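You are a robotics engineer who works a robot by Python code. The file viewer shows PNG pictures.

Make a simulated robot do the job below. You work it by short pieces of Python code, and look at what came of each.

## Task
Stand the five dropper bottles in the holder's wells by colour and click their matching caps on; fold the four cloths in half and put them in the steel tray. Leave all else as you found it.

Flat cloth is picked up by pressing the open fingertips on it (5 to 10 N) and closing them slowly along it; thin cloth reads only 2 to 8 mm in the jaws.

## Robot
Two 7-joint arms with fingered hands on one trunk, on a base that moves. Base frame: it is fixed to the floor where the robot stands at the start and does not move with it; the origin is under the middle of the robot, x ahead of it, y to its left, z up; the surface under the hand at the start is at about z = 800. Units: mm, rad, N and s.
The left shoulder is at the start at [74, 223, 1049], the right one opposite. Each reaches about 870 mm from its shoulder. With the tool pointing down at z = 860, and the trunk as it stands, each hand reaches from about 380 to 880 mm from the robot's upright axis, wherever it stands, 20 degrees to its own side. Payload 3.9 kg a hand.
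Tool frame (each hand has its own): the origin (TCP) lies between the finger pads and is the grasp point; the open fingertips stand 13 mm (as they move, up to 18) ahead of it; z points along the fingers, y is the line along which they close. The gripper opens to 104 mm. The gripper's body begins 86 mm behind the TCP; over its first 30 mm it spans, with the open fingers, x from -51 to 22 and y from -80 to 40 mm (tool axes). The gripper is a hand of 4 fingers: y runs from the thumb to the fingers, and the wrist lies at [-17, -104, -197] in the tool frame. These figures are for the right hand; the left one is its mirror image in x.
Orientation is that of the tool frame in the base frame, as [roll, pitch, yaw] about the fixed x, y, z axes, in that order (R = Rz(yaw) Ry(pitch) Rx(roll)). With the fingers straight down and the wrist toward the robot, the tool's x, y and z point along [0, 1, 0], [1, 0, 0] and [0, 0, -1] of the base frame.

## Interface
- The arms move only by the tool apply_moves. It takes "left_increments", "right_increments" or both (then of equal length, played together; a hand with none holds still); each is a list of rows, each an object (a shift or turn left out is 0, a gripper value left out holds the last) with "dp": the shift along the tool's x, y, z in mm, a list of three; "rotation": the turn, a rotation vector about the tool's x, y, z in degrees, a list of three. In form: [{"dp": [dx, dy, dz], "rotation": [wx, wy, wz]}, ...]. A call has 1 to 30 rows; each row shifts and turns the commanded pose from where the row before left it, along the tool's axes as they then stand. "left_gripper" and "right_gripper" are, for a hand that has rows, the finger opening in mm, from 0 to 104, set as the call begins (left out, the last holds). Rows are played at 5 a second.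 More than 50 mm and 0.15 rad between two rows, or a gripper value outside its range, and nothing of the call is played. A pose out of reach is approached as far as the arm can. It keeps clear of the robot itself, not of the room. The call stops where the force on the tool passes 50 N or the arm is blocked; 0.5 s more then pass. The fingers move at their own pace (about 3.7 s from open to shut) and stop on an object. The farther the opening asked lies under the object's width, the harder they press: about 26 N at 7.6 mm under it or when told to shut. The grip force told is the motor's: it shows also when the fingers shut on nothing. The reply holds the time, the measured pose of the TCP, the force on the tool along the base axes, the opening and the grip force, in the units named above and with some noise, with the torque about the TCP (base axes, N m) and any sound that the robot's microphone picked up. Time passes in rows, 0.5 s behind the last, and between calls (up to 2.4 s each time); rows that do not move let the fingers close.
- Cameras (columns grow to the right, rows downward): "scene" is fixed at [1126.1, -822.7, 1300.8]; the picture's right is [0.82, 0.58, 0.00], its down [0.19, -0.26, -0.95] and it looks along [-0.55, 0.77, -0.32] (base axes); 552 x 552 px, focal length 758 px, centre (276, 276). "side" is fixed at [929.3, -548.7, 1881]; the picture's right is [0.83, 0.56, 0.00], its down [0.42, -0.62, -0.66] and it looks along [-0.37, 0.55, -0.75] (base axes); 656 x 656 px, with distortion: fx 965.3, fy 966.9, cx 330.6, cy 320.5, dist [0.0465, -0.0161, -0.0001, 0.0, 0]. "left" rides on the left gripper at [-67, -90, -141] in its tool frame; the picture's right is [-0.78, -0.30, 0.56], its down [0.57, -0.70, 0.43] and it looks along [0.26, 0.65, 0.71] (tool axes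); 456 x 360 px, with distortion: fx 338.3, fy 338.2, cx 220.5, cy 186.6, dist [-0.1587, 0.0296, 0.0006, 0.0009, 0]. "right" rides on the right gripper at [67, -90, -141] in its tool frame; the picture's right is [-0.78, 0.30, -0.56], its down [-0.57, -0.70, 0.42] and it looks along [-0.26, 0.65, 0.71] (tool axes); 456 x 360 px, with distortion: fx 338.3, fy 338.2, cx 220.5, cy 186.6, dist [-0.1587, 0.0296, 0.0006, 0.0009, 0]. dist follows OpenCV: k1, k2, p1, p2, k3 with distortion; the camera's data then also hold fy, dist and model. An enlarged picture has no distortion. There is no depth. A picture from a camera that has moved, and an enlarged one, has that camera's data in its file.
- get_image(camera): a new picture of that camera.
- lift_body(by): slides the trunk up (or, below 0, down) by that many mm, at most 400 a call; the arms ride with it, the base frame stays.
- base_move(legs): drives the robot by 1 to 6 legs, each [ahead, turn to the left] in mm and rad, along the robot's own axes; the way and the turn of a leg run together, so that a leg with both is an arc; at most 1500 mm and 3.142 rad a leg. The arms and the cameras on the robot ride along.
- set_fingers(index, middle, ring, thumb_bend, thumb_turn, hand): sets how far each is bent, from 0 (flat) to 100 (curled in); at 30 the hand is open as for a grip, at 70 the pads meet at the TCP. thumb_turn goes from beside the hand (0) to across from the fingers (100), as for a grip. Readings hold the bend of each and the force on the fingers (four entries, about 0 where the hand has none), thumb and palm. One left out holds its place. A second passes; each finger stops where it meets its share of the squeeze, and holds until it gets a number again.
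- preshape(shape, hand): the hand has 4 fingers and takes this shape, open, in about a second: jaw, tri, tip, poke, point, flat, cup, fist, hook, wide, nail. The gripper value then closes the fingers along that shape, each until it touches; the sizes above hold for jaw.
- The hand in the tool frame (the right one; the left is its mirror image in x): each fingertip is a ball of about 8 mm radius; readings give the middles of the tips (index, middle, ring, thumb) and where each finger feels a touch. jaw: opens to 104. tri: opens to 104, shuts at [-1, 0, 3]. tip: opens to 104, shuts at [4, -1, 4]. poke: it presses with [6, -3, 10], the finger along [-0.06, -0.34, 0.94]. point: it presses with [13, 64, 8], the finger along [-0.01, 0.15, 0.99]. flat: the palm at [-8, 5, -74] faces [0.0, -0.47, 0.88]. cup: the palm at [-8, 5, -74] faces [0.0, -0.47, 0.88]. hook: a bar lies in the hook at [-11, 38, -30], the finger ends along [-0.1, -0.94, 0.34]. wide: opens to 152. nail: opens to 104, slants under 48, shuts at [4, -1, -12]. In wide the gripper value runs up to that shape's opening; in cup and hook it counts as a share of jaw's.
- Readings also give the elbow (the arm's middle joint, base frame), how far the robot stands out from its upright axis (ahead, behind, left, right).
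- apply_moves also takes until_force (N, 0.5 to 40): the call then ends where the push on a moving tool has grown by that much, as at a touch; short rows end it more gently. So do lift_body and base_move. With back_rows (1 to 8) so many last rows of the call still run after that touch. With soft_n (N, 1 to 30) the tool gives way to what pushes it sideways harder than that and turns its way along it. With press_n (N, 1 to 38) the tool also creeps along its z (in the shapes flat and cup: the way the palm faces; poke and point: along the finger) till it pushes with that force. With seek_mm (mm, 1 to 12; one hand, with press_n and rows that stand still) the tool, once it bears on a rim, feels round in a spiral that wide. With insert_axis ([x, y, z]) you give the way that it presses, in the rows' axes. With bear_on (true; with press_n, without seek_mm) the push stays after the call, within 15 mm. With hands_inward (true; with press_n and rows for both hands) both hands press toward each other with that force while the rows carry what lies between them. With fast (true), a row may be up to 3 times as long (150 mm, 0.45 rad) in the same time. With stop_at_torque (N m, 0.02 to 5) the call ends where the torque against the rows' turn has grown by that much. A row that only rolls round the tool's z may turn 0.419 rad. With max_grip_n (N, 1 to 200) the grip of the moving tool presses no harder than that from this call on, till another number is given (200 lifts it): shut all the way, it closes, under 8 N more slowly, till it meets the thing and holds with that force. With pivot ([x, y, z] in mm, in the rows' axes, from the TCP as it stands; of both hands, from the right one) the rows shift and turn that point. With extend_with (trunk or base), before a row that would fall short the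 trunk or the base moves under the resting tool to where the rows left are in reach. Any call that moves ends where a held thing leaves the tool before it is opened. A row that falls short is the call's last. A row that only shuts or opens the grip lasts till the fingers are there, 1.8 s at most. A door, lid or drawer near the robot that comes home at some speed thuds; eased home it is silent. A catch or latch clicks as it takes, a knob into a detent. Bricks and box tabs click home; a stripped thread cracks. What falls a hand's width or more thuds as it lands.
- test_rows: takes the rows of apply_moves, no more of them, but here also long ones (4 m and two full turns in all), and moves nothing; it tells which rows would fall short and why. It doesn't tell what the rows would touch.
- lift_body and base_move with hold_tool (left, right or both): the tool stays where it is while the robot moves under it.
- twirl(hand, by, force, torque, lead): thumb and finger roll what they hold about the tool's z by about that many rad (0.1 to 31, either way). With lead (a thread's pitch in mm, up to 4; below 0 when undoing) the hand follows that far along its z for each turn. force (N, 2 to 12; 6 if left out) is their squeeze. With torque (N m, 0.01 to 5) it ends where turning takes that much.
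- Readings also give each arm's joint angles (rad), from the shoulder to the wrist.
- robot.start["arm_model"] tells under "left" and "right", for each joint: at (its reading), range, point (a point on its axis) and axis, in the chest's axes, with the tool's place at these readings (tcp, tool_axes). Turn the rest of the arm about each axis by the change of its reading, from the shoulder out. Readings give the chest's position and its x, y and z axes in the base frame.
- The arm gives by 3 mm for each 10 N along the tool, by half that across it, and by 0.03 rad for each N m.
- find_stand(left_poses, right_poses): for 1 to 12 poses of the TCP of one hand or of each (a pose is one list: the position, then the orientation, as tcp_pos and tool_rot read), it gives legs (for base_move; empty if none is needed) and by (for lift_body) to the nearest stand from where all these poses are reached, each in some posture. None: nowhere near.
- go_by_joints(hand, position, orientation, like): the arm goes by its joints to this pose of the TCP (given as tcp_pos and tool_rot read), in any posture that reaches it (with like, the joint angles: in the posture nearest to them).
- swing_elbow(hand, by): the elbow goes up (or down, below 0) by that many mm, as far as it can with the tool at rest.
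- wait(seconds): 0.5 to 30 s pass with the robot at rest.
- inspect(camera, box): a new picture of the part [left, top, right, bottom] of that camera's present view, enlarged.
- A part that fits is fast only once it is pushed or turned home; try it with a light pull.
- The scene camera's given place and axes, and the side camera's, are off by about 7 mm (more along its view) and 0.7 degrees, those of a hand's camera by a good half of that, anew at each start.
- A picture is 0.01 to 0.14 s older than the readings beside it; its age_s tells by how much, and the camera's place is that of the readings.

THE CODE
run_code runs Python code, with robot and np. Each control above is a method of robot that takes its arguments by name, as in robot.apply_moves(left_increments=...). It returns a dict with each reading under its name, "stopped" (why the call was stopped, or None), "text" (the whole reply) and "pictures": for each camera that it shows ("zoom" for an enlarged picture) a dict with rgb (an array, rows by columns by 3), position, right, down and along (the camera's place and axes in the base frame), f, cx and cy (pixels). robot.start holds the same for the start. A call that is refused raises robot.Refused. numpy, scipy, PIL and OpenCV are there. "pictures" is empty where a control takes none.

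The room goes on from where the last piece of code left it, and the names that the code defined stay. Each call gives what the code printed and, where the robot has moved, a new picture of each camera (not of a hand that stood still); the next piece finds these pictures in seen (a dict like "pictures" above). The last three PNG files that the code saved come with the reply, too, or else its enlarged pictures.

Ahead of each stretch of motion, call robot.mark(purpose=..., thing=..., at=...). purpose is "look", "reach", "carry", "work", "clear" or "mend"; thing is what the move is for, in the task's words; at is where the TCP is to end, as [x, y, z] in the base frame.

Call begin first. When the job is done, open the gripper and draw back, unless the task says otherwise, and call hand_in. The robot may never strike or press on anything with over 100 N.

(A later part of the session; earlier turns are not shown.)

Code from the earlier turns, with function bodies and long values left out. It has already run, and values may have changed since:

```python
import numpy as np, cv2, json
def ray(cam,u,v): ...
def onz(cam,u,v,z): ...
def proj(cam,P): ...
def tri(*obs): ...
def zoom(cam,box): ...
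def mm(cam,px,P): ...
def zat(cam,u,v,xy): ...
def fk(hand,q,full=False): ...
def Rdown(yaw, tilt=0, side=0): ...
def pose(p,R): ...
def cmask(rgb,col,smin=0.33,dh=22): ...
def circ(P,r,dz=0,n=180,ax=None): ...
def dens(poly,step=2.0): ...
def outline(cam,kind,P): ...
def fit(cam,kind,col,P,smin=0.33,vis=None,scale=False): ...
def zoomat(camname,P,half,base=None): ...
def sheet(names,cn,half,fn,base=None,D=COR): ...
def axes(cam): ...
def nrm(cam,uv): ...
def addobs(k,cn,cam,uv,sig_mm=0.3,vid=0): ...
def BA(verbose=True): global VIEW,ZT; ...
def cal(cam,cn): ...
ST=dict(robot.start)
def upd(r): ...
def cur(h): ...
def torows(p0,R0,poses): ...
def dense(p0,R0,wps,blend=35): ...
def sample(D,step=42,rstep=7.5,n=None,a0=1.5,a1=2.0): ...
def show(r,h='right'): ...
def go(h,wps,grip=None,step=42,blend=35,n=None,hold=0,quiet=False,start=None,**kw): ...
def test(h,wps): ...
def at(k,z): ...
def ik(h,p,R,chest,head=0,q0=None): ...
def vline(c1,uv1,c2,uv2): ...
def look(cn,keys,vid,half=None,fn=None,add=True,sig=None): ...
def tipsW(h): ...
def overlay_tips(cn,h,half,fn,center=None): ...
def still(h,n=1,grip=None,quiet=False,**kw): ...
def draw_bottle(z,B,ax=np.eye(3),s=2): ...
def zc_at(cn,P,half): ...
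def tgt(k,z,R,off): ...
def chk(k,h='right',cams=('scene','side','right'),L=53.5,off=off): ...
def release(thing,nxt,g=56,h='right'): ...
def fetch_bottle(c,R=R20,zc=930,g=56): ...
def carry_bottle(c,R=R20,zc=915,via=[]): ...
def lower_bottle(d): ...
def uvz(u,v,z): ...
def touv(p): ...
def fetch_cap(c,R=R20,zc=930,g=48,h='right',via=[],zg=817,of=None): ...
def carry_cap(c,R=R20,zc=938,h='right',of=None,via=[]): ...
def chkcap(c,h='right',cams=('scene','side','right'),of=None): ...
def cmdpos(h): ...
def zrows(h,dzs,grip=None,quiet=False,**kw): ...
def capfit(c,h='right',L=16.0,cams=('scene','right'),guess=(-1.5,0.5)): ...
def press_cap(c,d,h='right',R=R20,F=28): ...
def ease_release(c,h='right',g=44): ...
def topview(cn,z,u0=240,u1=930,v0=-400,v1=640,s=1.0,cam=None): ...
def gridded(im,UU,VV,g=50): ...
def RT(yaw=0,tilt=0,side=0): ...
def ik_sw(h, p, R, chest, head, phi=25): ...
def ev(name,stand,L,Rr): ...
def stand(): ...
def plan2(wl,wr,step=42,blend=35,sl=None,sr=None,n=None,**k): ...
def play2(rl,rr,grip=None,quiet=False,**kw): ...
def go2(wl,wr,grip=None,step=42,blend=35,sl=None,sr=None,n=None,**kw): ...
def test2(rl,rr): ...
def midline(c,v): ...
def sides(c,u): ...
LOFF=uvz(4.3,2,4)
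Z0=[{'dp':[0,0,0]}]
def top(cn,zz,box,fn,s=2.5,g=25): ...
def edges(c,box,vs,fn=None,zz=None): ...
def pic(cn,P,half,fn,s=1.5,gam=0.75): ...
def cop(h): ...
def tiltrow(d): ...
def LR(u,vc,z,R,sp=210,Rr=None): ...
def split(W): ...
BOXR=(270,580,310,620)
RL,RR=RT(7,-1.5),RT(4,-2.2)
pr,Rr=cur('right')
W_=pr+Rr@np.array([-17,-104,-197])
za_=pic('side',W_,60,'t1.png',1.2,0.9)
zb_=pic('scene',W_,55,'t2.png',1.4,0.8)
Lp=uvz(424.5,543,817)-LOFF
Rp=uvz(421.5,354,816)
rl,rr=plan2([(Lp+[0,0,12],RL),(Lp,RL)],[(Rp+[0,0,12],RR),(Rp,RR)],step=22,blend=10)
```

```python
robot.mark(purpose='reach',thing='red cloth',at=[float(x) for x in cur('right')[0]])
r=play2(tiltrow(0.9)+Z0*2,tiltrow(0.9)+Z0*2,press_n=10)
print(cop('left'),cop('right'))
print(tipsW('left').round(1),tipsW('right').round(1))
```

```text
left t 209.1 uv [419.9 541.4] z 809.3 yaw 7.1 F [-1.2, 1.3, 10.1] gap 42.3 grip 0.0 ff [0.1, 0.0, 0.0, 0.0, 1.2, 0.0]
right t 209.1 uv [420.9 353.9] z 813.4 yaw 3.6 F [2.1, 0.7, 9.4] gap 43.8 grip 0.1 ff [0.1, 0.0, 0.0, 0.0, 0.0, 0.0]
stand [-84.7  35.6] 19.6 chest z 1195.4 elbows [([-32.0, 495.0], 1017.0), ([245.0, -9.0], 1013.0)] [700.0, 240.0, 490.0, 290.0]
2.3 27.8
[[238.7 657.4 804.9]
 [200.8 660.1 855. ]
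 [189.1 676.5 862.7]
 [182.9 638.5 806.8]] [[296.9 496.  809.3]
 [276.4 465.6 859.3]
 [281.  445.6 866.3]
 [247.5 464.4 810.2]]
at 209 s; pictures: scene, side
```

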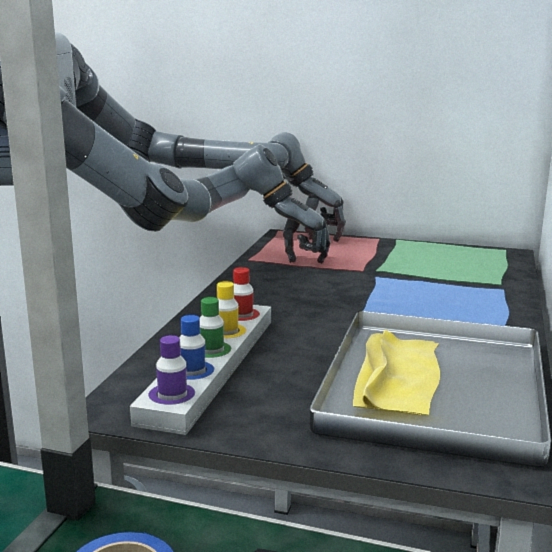

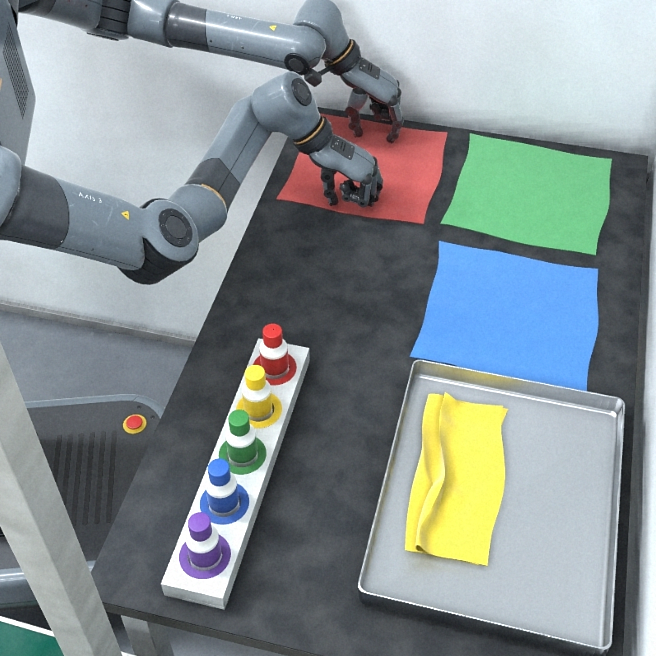

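```python
r=play2(Z0*3,tiltrow(0.8)+Z0*2,press_n=10)
print(cop('left'),cop('right'))
print(tipsW('left').round(1),tipsW('right').round(1))
```

```text
left t 210.2 uv [420.  541.5] z 809.3 yaw 7.1 F [-1.8, 1.3, 9.4] gap 42.3 grip 0.1 ff [0.0, 0.1, 0.0, 0.0, 0.1, 0.0]
right t 210.2 uv [420.5 354.1] z 813.1 yaw 3.8 F [2.7, 0.5, 10.0] gap 43.4 grip 0.1 ff [0.0, 0.0, 0.0, 0.0, 0.1, 0.0]
stand [-84.7  35.6] 19.6 chest z 1195.3 elbows [([-32.0, 494.0], 1016.9), ([244.0, -10.0], 1011.9)] [700.0, 240.0, 490.0, 290.0]
29.7 3.2
[[238.8 657.5 805.1]
 [200.6 660.2 855. ]
 [188.9 676.6 862.6]
 [183.4 638.4 806.7]] [[296.4 496.1 809.3]
 [275.3 465.7 859. ]
 [279.9 445.7 866. ]
 [247.1 464.4 809.6]]
at 210 s; pictures: scene, side
```

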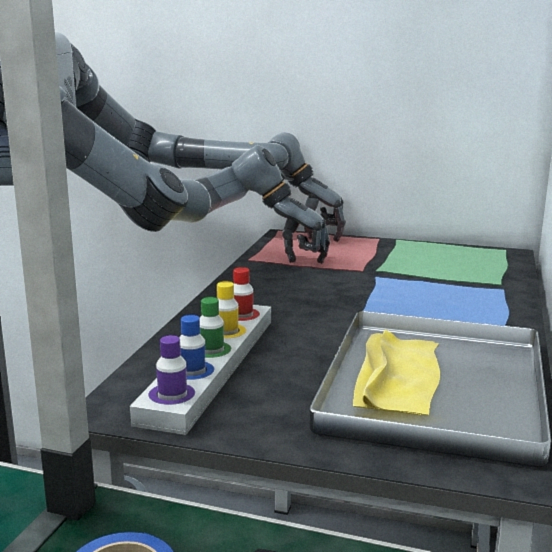

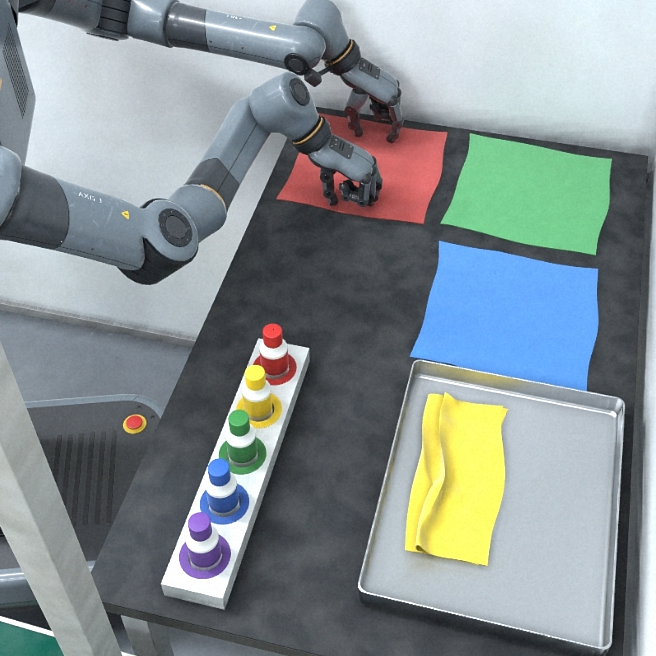

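```python
r=play2(tiltrow(0.5)+Z0*2,tiltrow(0.1)+Z0*2,press_n=10)
print(cop('left'),cop('right'))
print(tipsW('left').round(1)[[0,3]],tipsW('right').round(1)[[0,3]])
print(r['text'])
```

```text
left t 211.1 uv [419.5 541.4] z 809.1 yaw 7.2 F [-1.9, 0.6, 8.9] gap 42.3 grip 0.1 ff [0.0, 0.1, 0.0, 0.0, 1.4, 0.0]
right t 211.1 uv [420.1 354. ] z 813.2 yaw 3.9 F [1.7, 0.1, 10.5] gap 42.3 grip 0.0 ff [0.1, 0.0, 0.0, 0.0, 0.1, 0.0]
stand [-84.7  35.6] 19.6 chest z 1195.3 elbows [([-33.0, 494.0], 1016.0), ([244.0, -10.0], 1011.9)] [700.0, 240.0, 490.0, 290.0]
5.4 -31.3
[[238.3 657.2 804.9]
 [182.3 638.6 805.7]] [[295.1 495.9 808.9]
 [246.8 464.1 809.8]]
clock: 211.1
left_tcp_pos: [209.0, 652.2, 809.1]
left_tool_rot: [3.136, 0.0, 2.046]
left_wrist_force: [-1.9, 0.6, 8.9]
left_mean force: [-1.86, 0.7, 10.52]
left_wrist_torque: [-0.03, -0.05, 0.04]
left_finger_gap: 42.3
left_gripper_force: 0.1
left_shape: tip
left_bend: [54.0, 93.0, 95.0, 54.0, 100.0]
left_finger forces: [0.0, 0.1, 0.0, 0.0, 1.4, 0.0]
left_fingertips: [[-8.9, 28.3, 4.4], [10.8, -4.1, -45.7], [30.7, -7.0, -53.4], [0.1, -30.0, 3.2]]
left_touch: [-, -, -, [-4.4, -34.8, 12.6]]
left_joint angles: [0.407, 0.805, -0.501, 1.546, 0.733, -0.927, 0.276]
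left_elbow: [-199.8, 452.9, 1016.0]
right_tcp_pos: [273.7, 476.3, 813.2]
right_tool_rot: [-3.138, -0.007, 1.988]
right_wrist_force: [1.7, 0.1, 10.5]
right_mean force: [2.31, 0.65, 10.26]
right_wrist_torque: [-0.11, 0.29, 0.02]
right_finger_gap: 42.3
right_gripper_force: 0.0
right_shape: tip
right_bend: [55.0, 93.0, 95.0, 54.0, 100.0]
right_finger forces: [0.1, 0.0, 0.0, 0.0, 0.1, 0.0]
right_fingertips: [[9.2, 27.5, 4.3], [-10.3, -3.1, -46.0], [-30.4, -7.0, -53.1], [-0.3, -29.5, 3.5]]
right_joint angles: [0.864, -0.024, -1.121, 1.154, 0.12, -1.475, 1.539]
right_elbow: [233.1, 74.0, 1011.9]
left joints allow a turn about the tool's z of: [1.222, -0.175]
right joints allow a turn about the tool's z of: [0.349, -2.269]
trunk travel left (down, up): [-649.0, 291.0]
robot x, y, heading: [-91.8, 4.5, 0.692]
stands out: [700.0, 240.0, 490.0, 290.0]
chest position: [-96.0, 3.3, 1195.3]
chest axes: [[0.7692, 0.639, 0.0022], [-0.639, 0.7692, 0.0007], [-0.0013, -0.002, 1.0]]
at 211 s; pictures: scene, side
```

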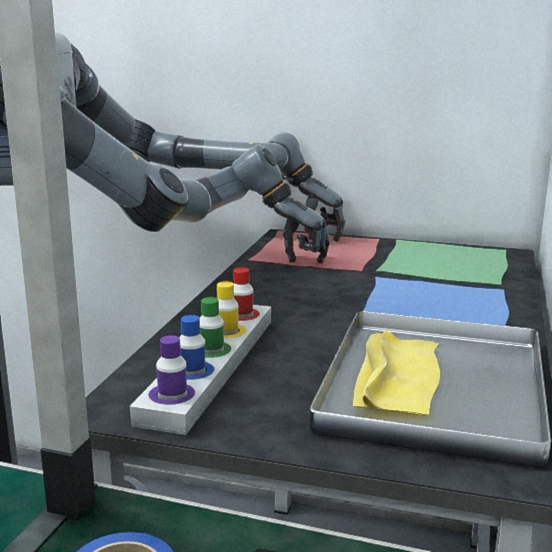

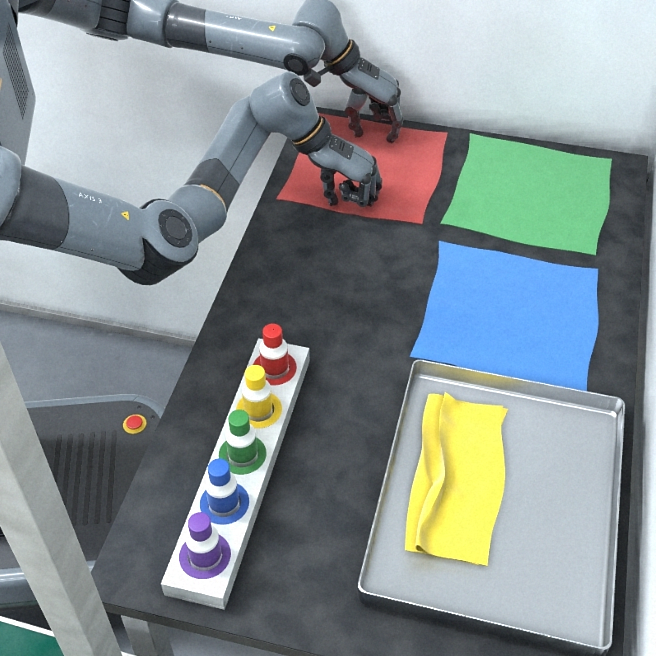

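```python
r=play2(Z0*2,Z0*2,grip=0,press_n=10,max_grip_n=18)
print(ST['left_fingertips'],ST['right_fingertips'])
print(cop('left'),cop('right'))
pic('side',uvz(421,450,810),110,'a.png',s=1.5)
pic('scene',uvz(421,450,810),70,'b.png',s=1.5)
```

```text
left t 213.4 uv [419.3 539.6] z 807.6 yaw 7.2 F [-1.5, -3.4, 11.1] gap 9.1 grip 18.1 ff [0.0, 0.0, 0.1, 0.0, 0.1, 0.0]
right t 213.4 uv [417.7 354.6] z 812.1 yaw 3.9 F [-2.4, 1.0, 6.6] gap 11.9 grip 18.4 ff [0.0, 0.1, 0.0, 0.0, 0.0, 0.0]
stand [-84.7  35.6] 19.6 chest z 1195.4 elbows [([-33.0, 493.0], 1015.0), ([243.0, -10.0], 1011.9)] [700.0, 240.0, 490.0, 290.0]
[[-6.9, 3.3, 0.9], [11.5, -2.6, -57.3], [30.1, -4.7, -64.3], [0.3, -8.7, 0.6]] [[6.8, 1.3, -0.5], [-11.5, -2.9, -53.2], [-29.9, -7.1, -61.0], [0.4, -14.5, 1.1]]
-8.3 -9.8
at 214 s; pictures: scene, right, left, side, a.png, b.png
```

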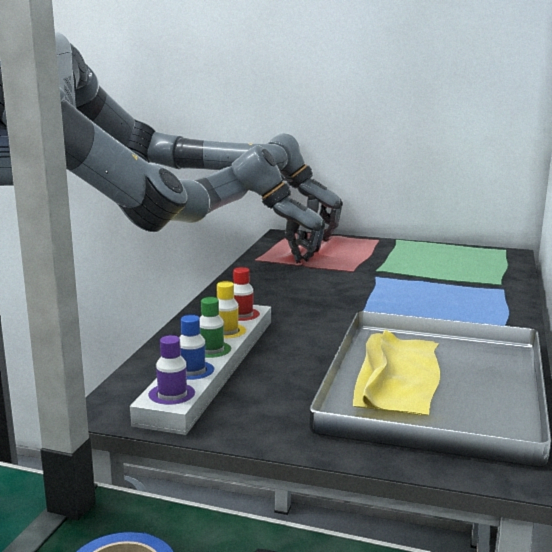

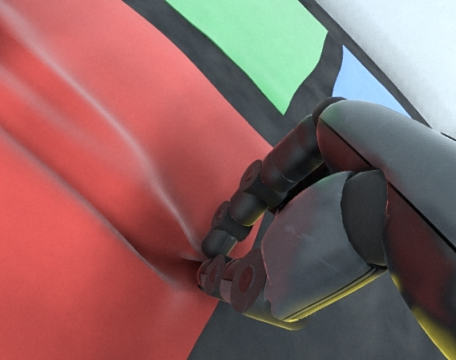

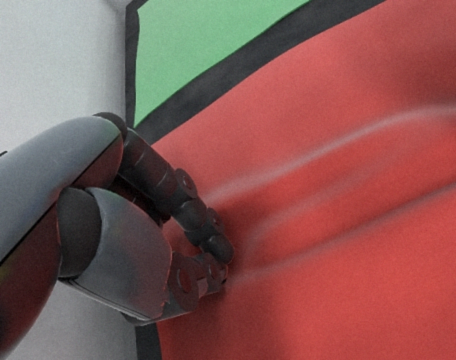

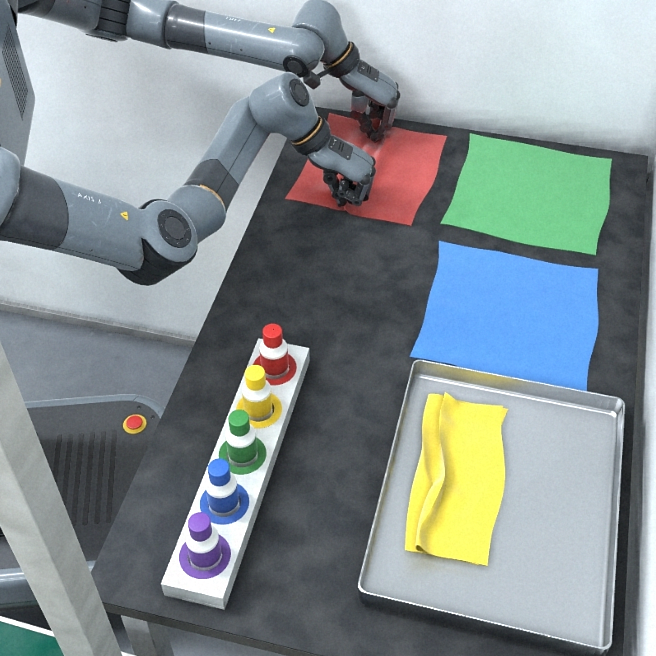

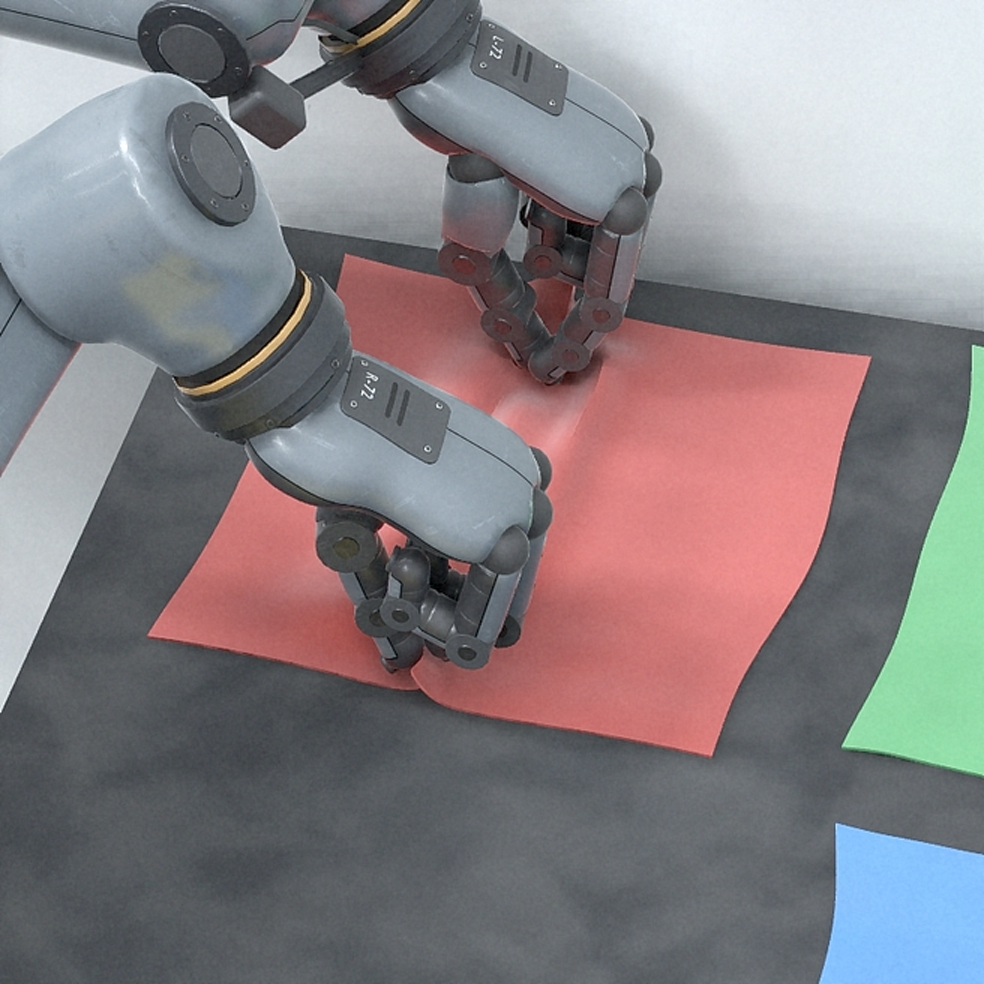

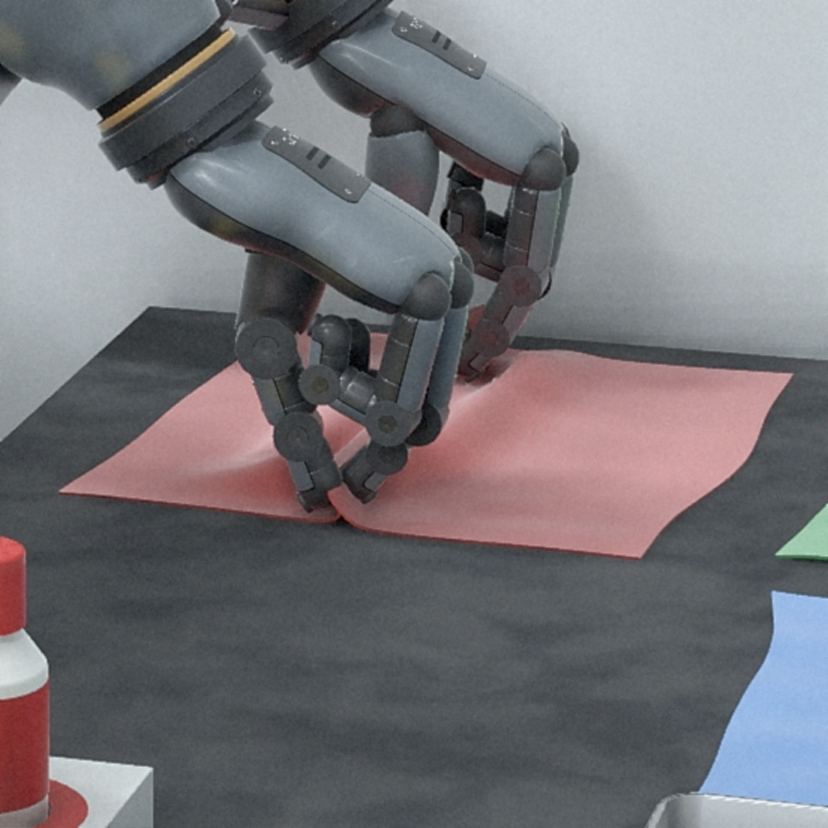

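```python
pic('left',cur('left')[0]+np.array([0,0,-3]),60,'a.png',s=1.3,gam=0.6)
pic('side',cur('left')[0]+LOFF,55,'b.png',s=1.3,gam=0.6)
pic('right',cur('right')[0]+np.array([0,0,-3]),60,'c.png',s=1.3,gam=0.6)
```

```text
at 214 s; pictures: a.png, b.png, c.png
```

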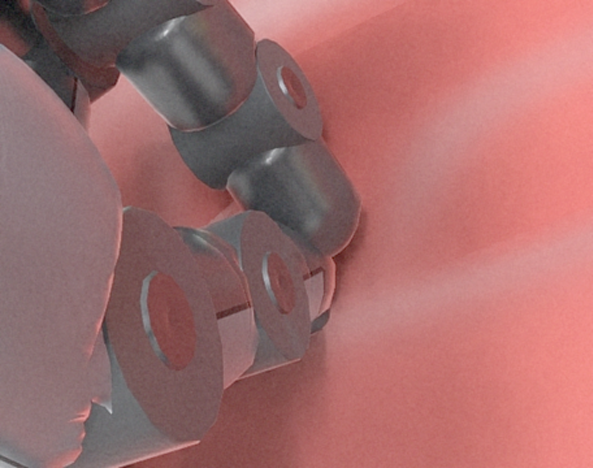

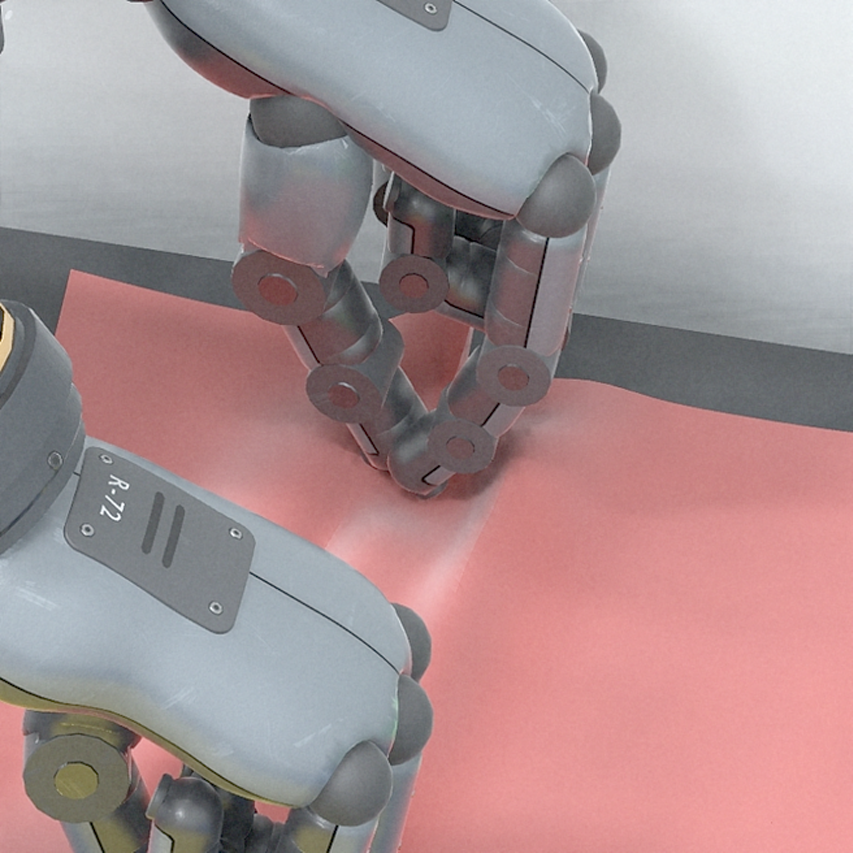

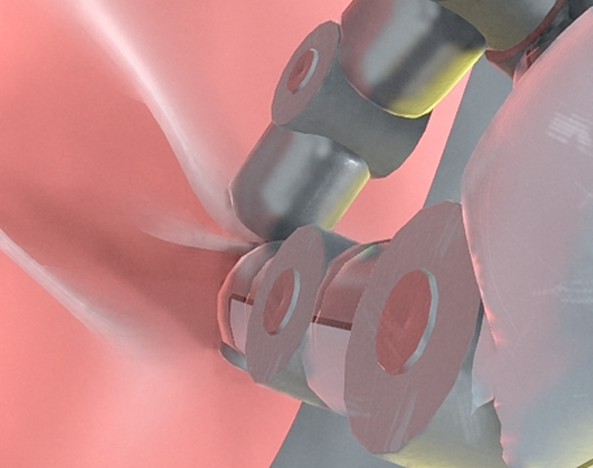

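```python
robot.mark(purpose='work',thing='red cloth',at=[float(x) for x in cur('left')[0]+np.array([0,0,18])])
print(cmdpos('left')-cur('left')[0],cmdpos('right')-cur('right')[0])
up=[{'dp':[0,0,-d]} for d in (6,9,9)]
r=play2(up,[{'dp':[0,0,-d]} for d in (4,4,4)])
print(ST['left_fingertips'],ST['right_fingertips'])
pic('side',uvz(421,450,810),110,'a.png',s=1.5)
pic('scene',uvz(421,450,810),70,'b.png',s=1.5)
```

```text
[ 0.1  1.9 -8.6] [ 3.7  0.2 -4. ]
left t 215.2 uv [418.8 541.7] z 823.0 yaw 7.1 F [-0.2, -0.1, 0.0] gap 0.0 grip 1.0 ff [0.1, 0.0, 0.0, 0.1, 0.0, 0.0]
right t 215.2 uv [421.1 354.1] z 819.0 yaw 3.8 F [0.1, 0.3, -0.3] gap 1.0 grip 17.7 ff [0.0, 0.1, 0.0, 0.0, 0.0, 0.0]
   > stopped in row 3 (left hand): the held thing left the tool; the commanded pose is now the measured one
stand [-84.6  35.7] 19.6 chest z 1195.2 elbows [([-34.0, 499.0], 1021.2), ([246.0, -11.0], 1013.2)] [700.0, 240.0, 490.0, 290.0]
[[-6.8, 4.1, 1.9], [10.8, -3.9, -49.4], [30.5, -7.4, -57.9], [2.8, -7.3, 2.3]] [[6.1, -1.2, 1.8], [-10.7, -2.2, -57.2], [-30.9, -3.6, -63.9], [-3.6, -10.8, 1.8]]
at 215 s; pictures: scene, right, left, side, a.png, b.png
```

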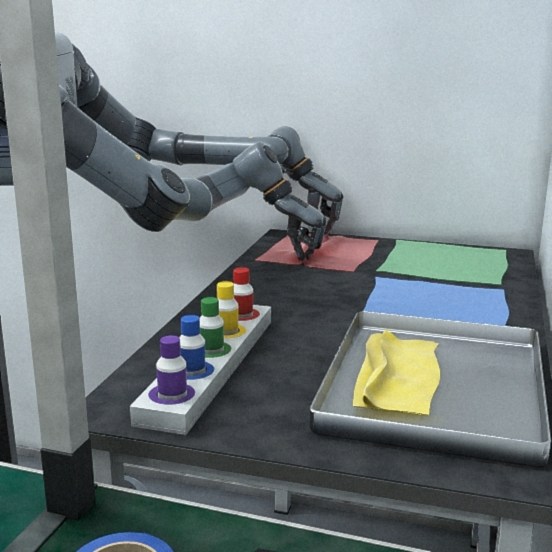

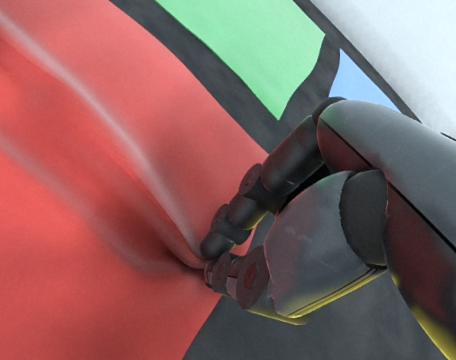

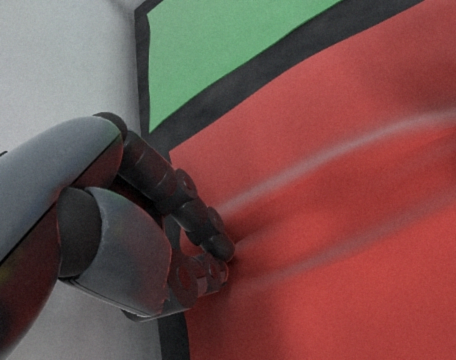

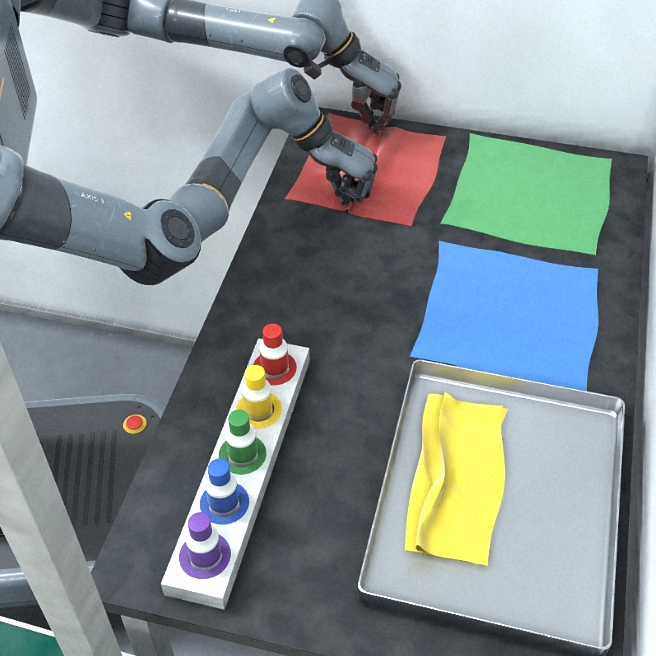

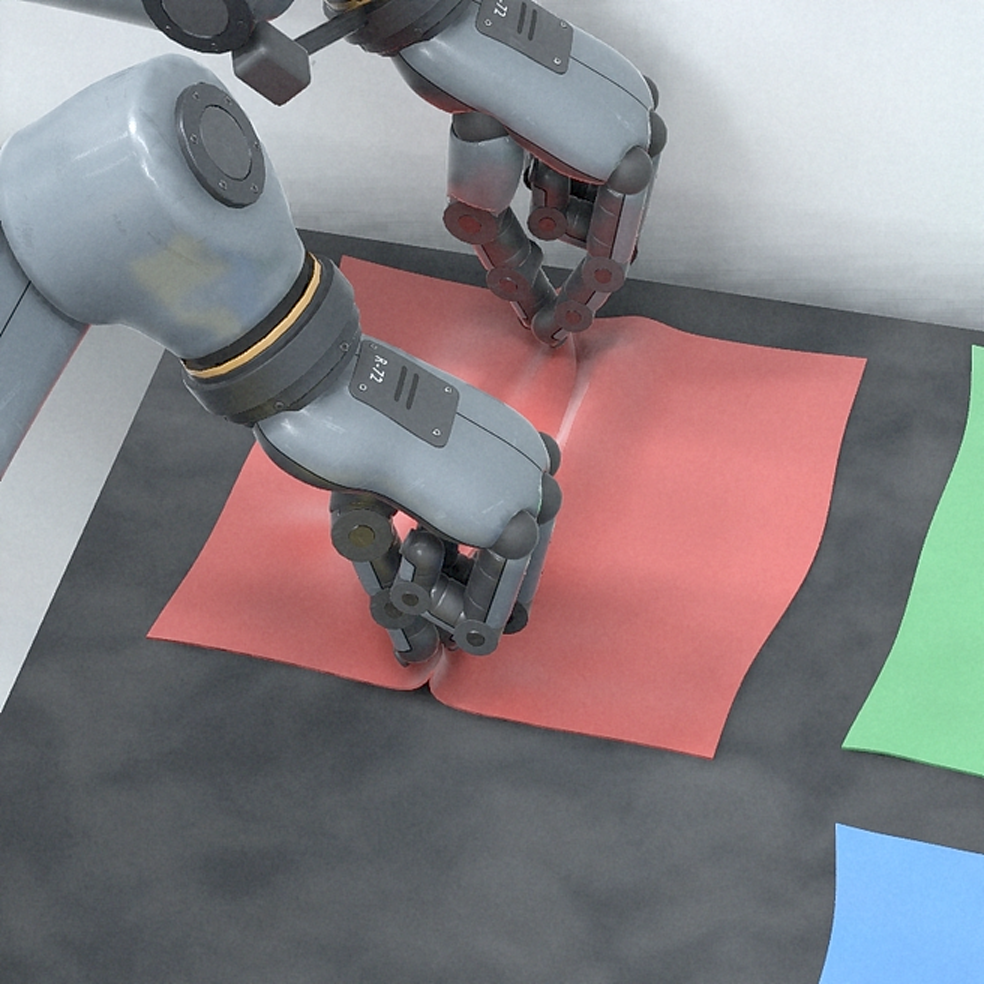

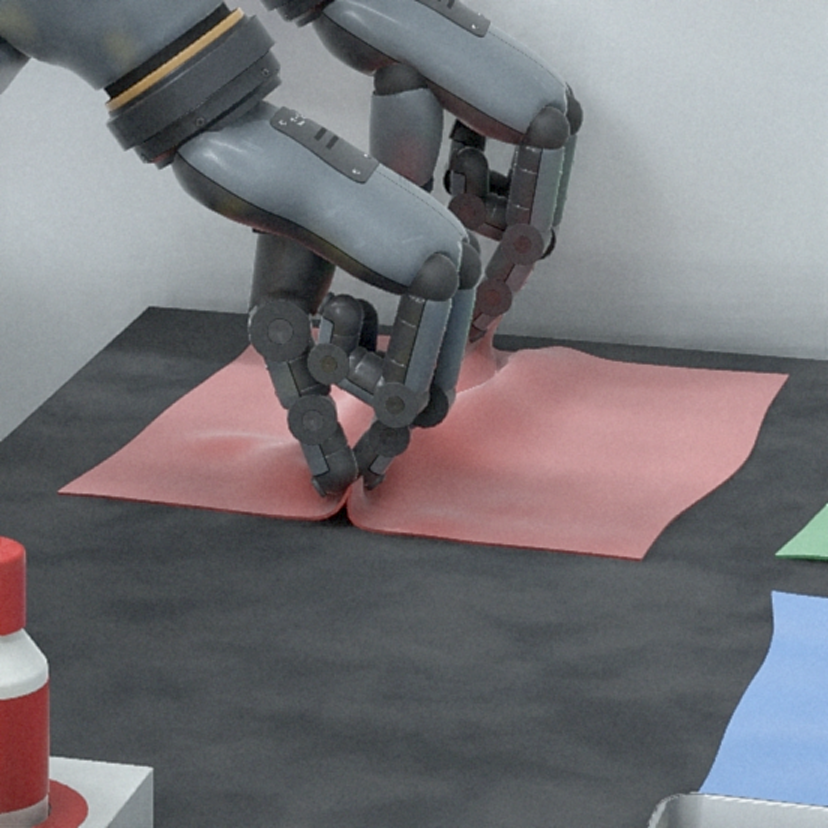

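```python
pic('left',cur('left')[0]+np.array([0,0,-8]),70,'a.png',s=1.3,gam=0.6)
pic('side',cur('left')[0]+LOFF,50,'b.png',s=1.3,gam=0.6)
pic('scene',uvz(421,450,815),46,'c.png',s=1.6,gam=0.6)
```

```text
at 215 s; pictures: a.png, b.png, c.png
```

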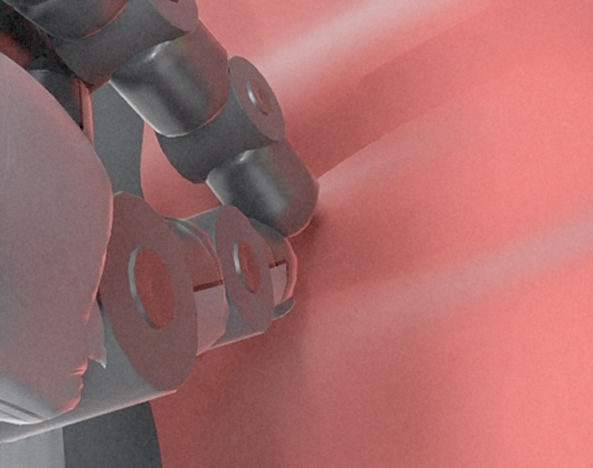

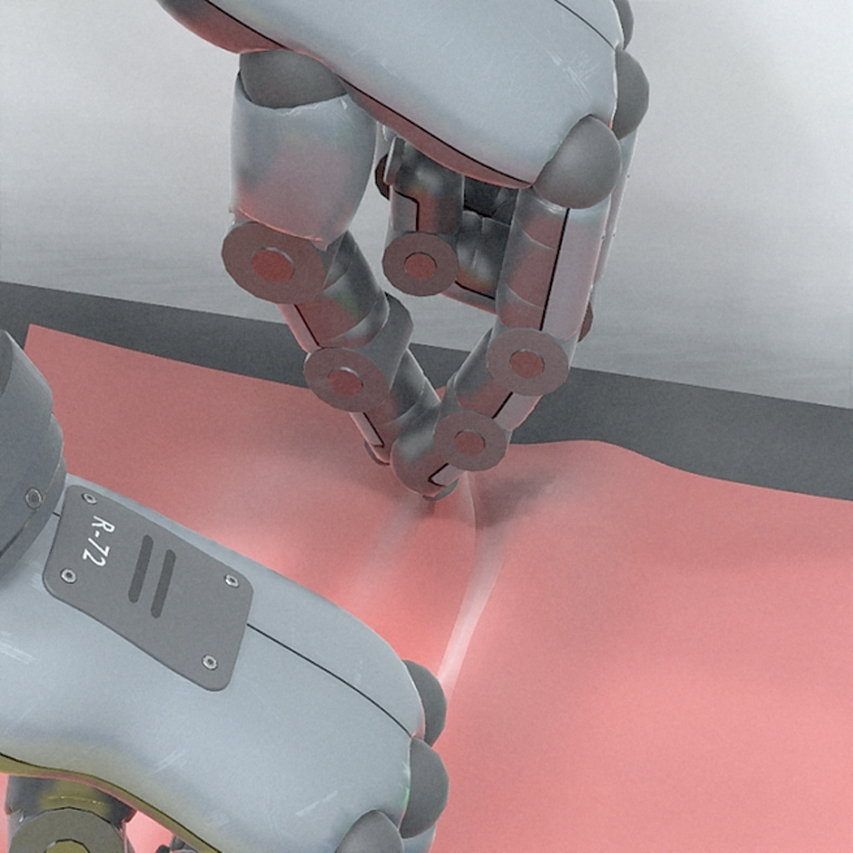

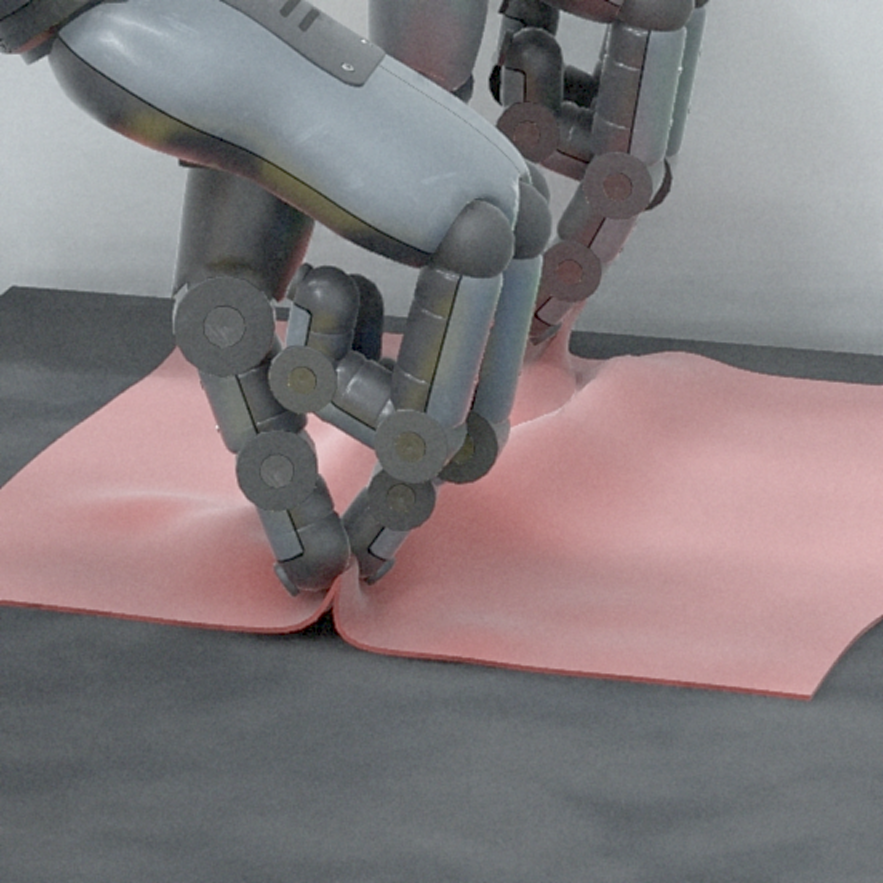

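```python
robot.mark(purpose='work',thing='red cloth',at=[float(x) for x in cur('right')[0]+np.array([0,0,35])])
r=play2([{'dp':[0,0,-d]} for d in (5,8,9,6)],[{'dp':[0,0,-d]} for d in (7,10,11,8)],grip=0,max_grip_n=18)
print(ST['left_fingertips'],ST['right_fingertips'])
pic('side',uvz(421,450,830),110,'a.png',s=1.5)
pic('scene',uvz(421,450,830),70,'b.png',s=1.5)
```

```text
left t 216.5 uv [418.7 542. ] z 850.7 yaw 7.1 F [0.1, 0.1, -0.1] gap 0.0 grip 3.6 ff [0.0, 0.1, 0.0, 0.0, 0.1, 0.0]
right t 216.5 uv [422. 354.] z 855.4 yaw 3.8 F [0.0, 0.2, -0.1] gap 0.0 grip 18.3 ff [0.0, 0.0, 0.0, 0.0, 0.0, 0.0]
stand [-84.7  35.6] 19.6 chest z 1195.3 elbows [([-36.0, 504.0], 1028.9), ([252.0, -10.0], 1019.2)] [700.0, 240.0, 500.0, 290.0]
[[-6.9, 1.9, 3.9], [10.9, -2.9, -46.8], [29.3, -6.5, -55.4], [1.9, -8.1, 2.7]] [[6.0, -1.6, 2.1], [-10.7, -2.2, -57.2], [-30.9, -3.6, -63.9], [-3.3, -9.7, 0.6]]
at 219 s; pictures: scene, right, left, side, a.png, b.png
```

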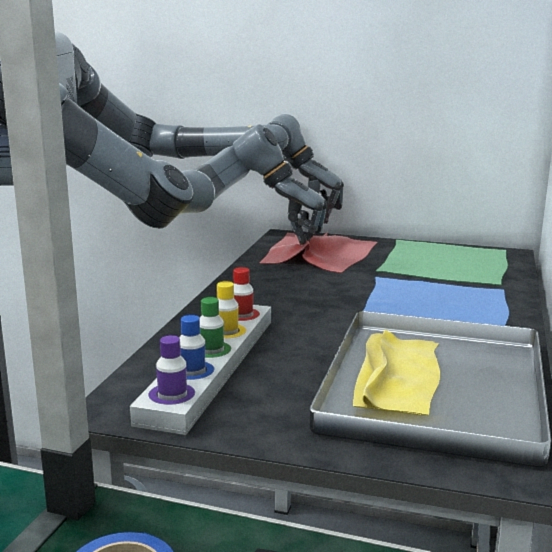

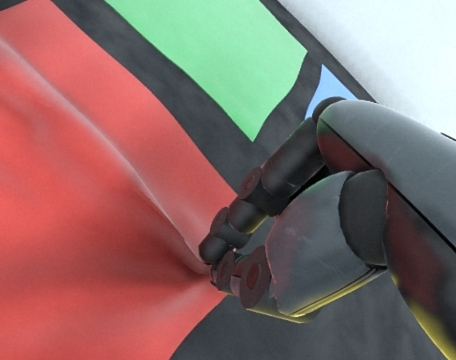

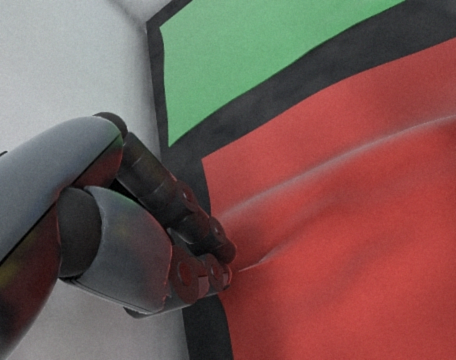

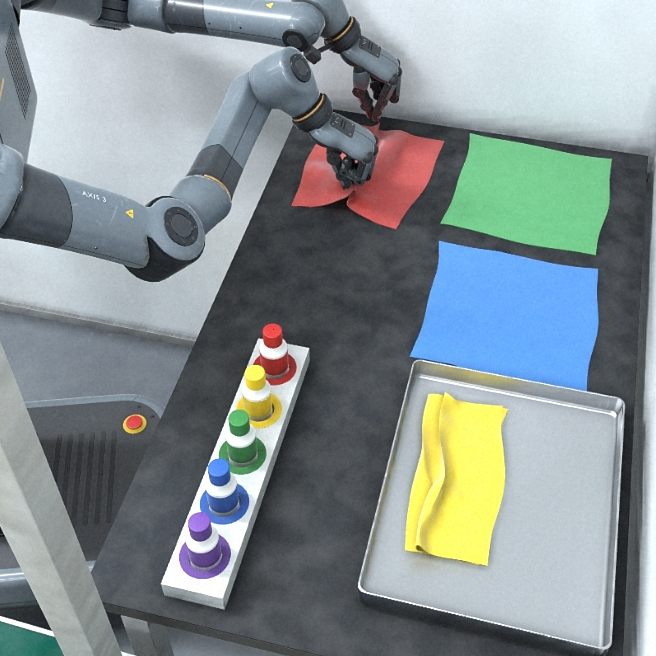

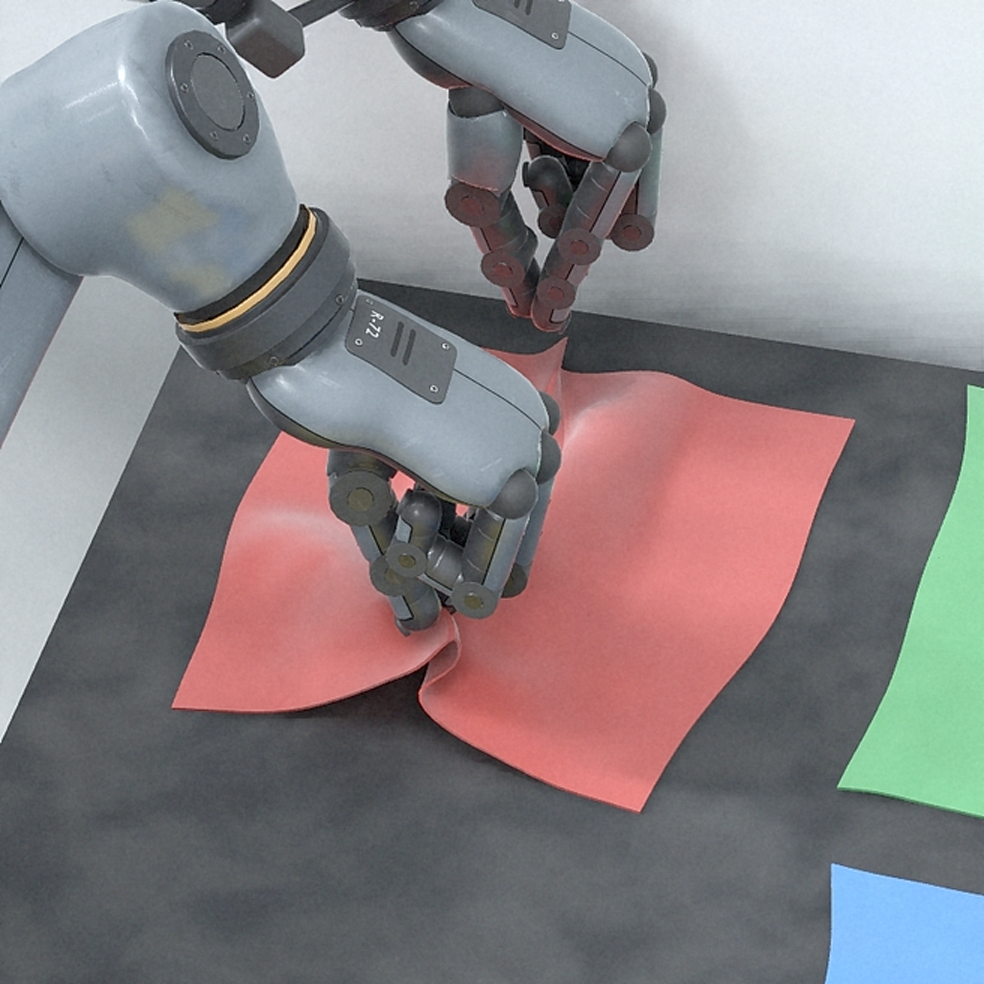

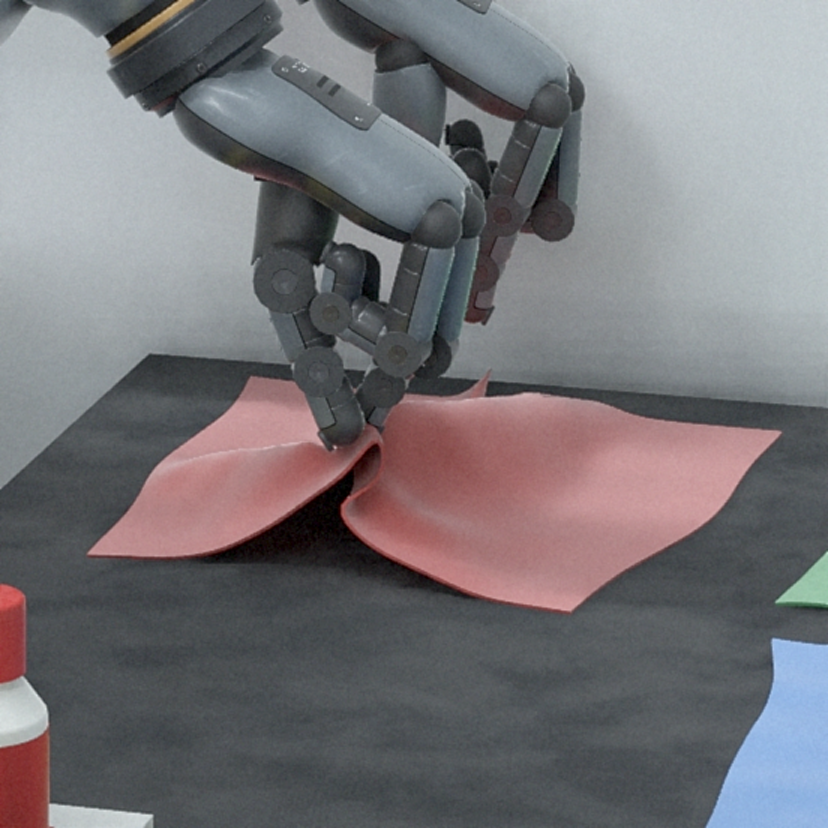

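```python
zs=pic('side',uvz(421,545,815),50,'a.png',s=1.3,gam=0.7)
zc=pic('scene',uvz(421,545,815),46,'b.png',s=1.5,gam=0.7)
zl=pic('left',uvz(421,530,815),110,'c.png',s=2,gam=0.7)
print(zs['rgb'].shape,zc['rgb'].shape,zl['rgb'].shape)
```

```text
(656, 656, 3) (552, 552, 3) (360, 456, 3)
at 223 s; pictures: a.png, b.png, c.png
```

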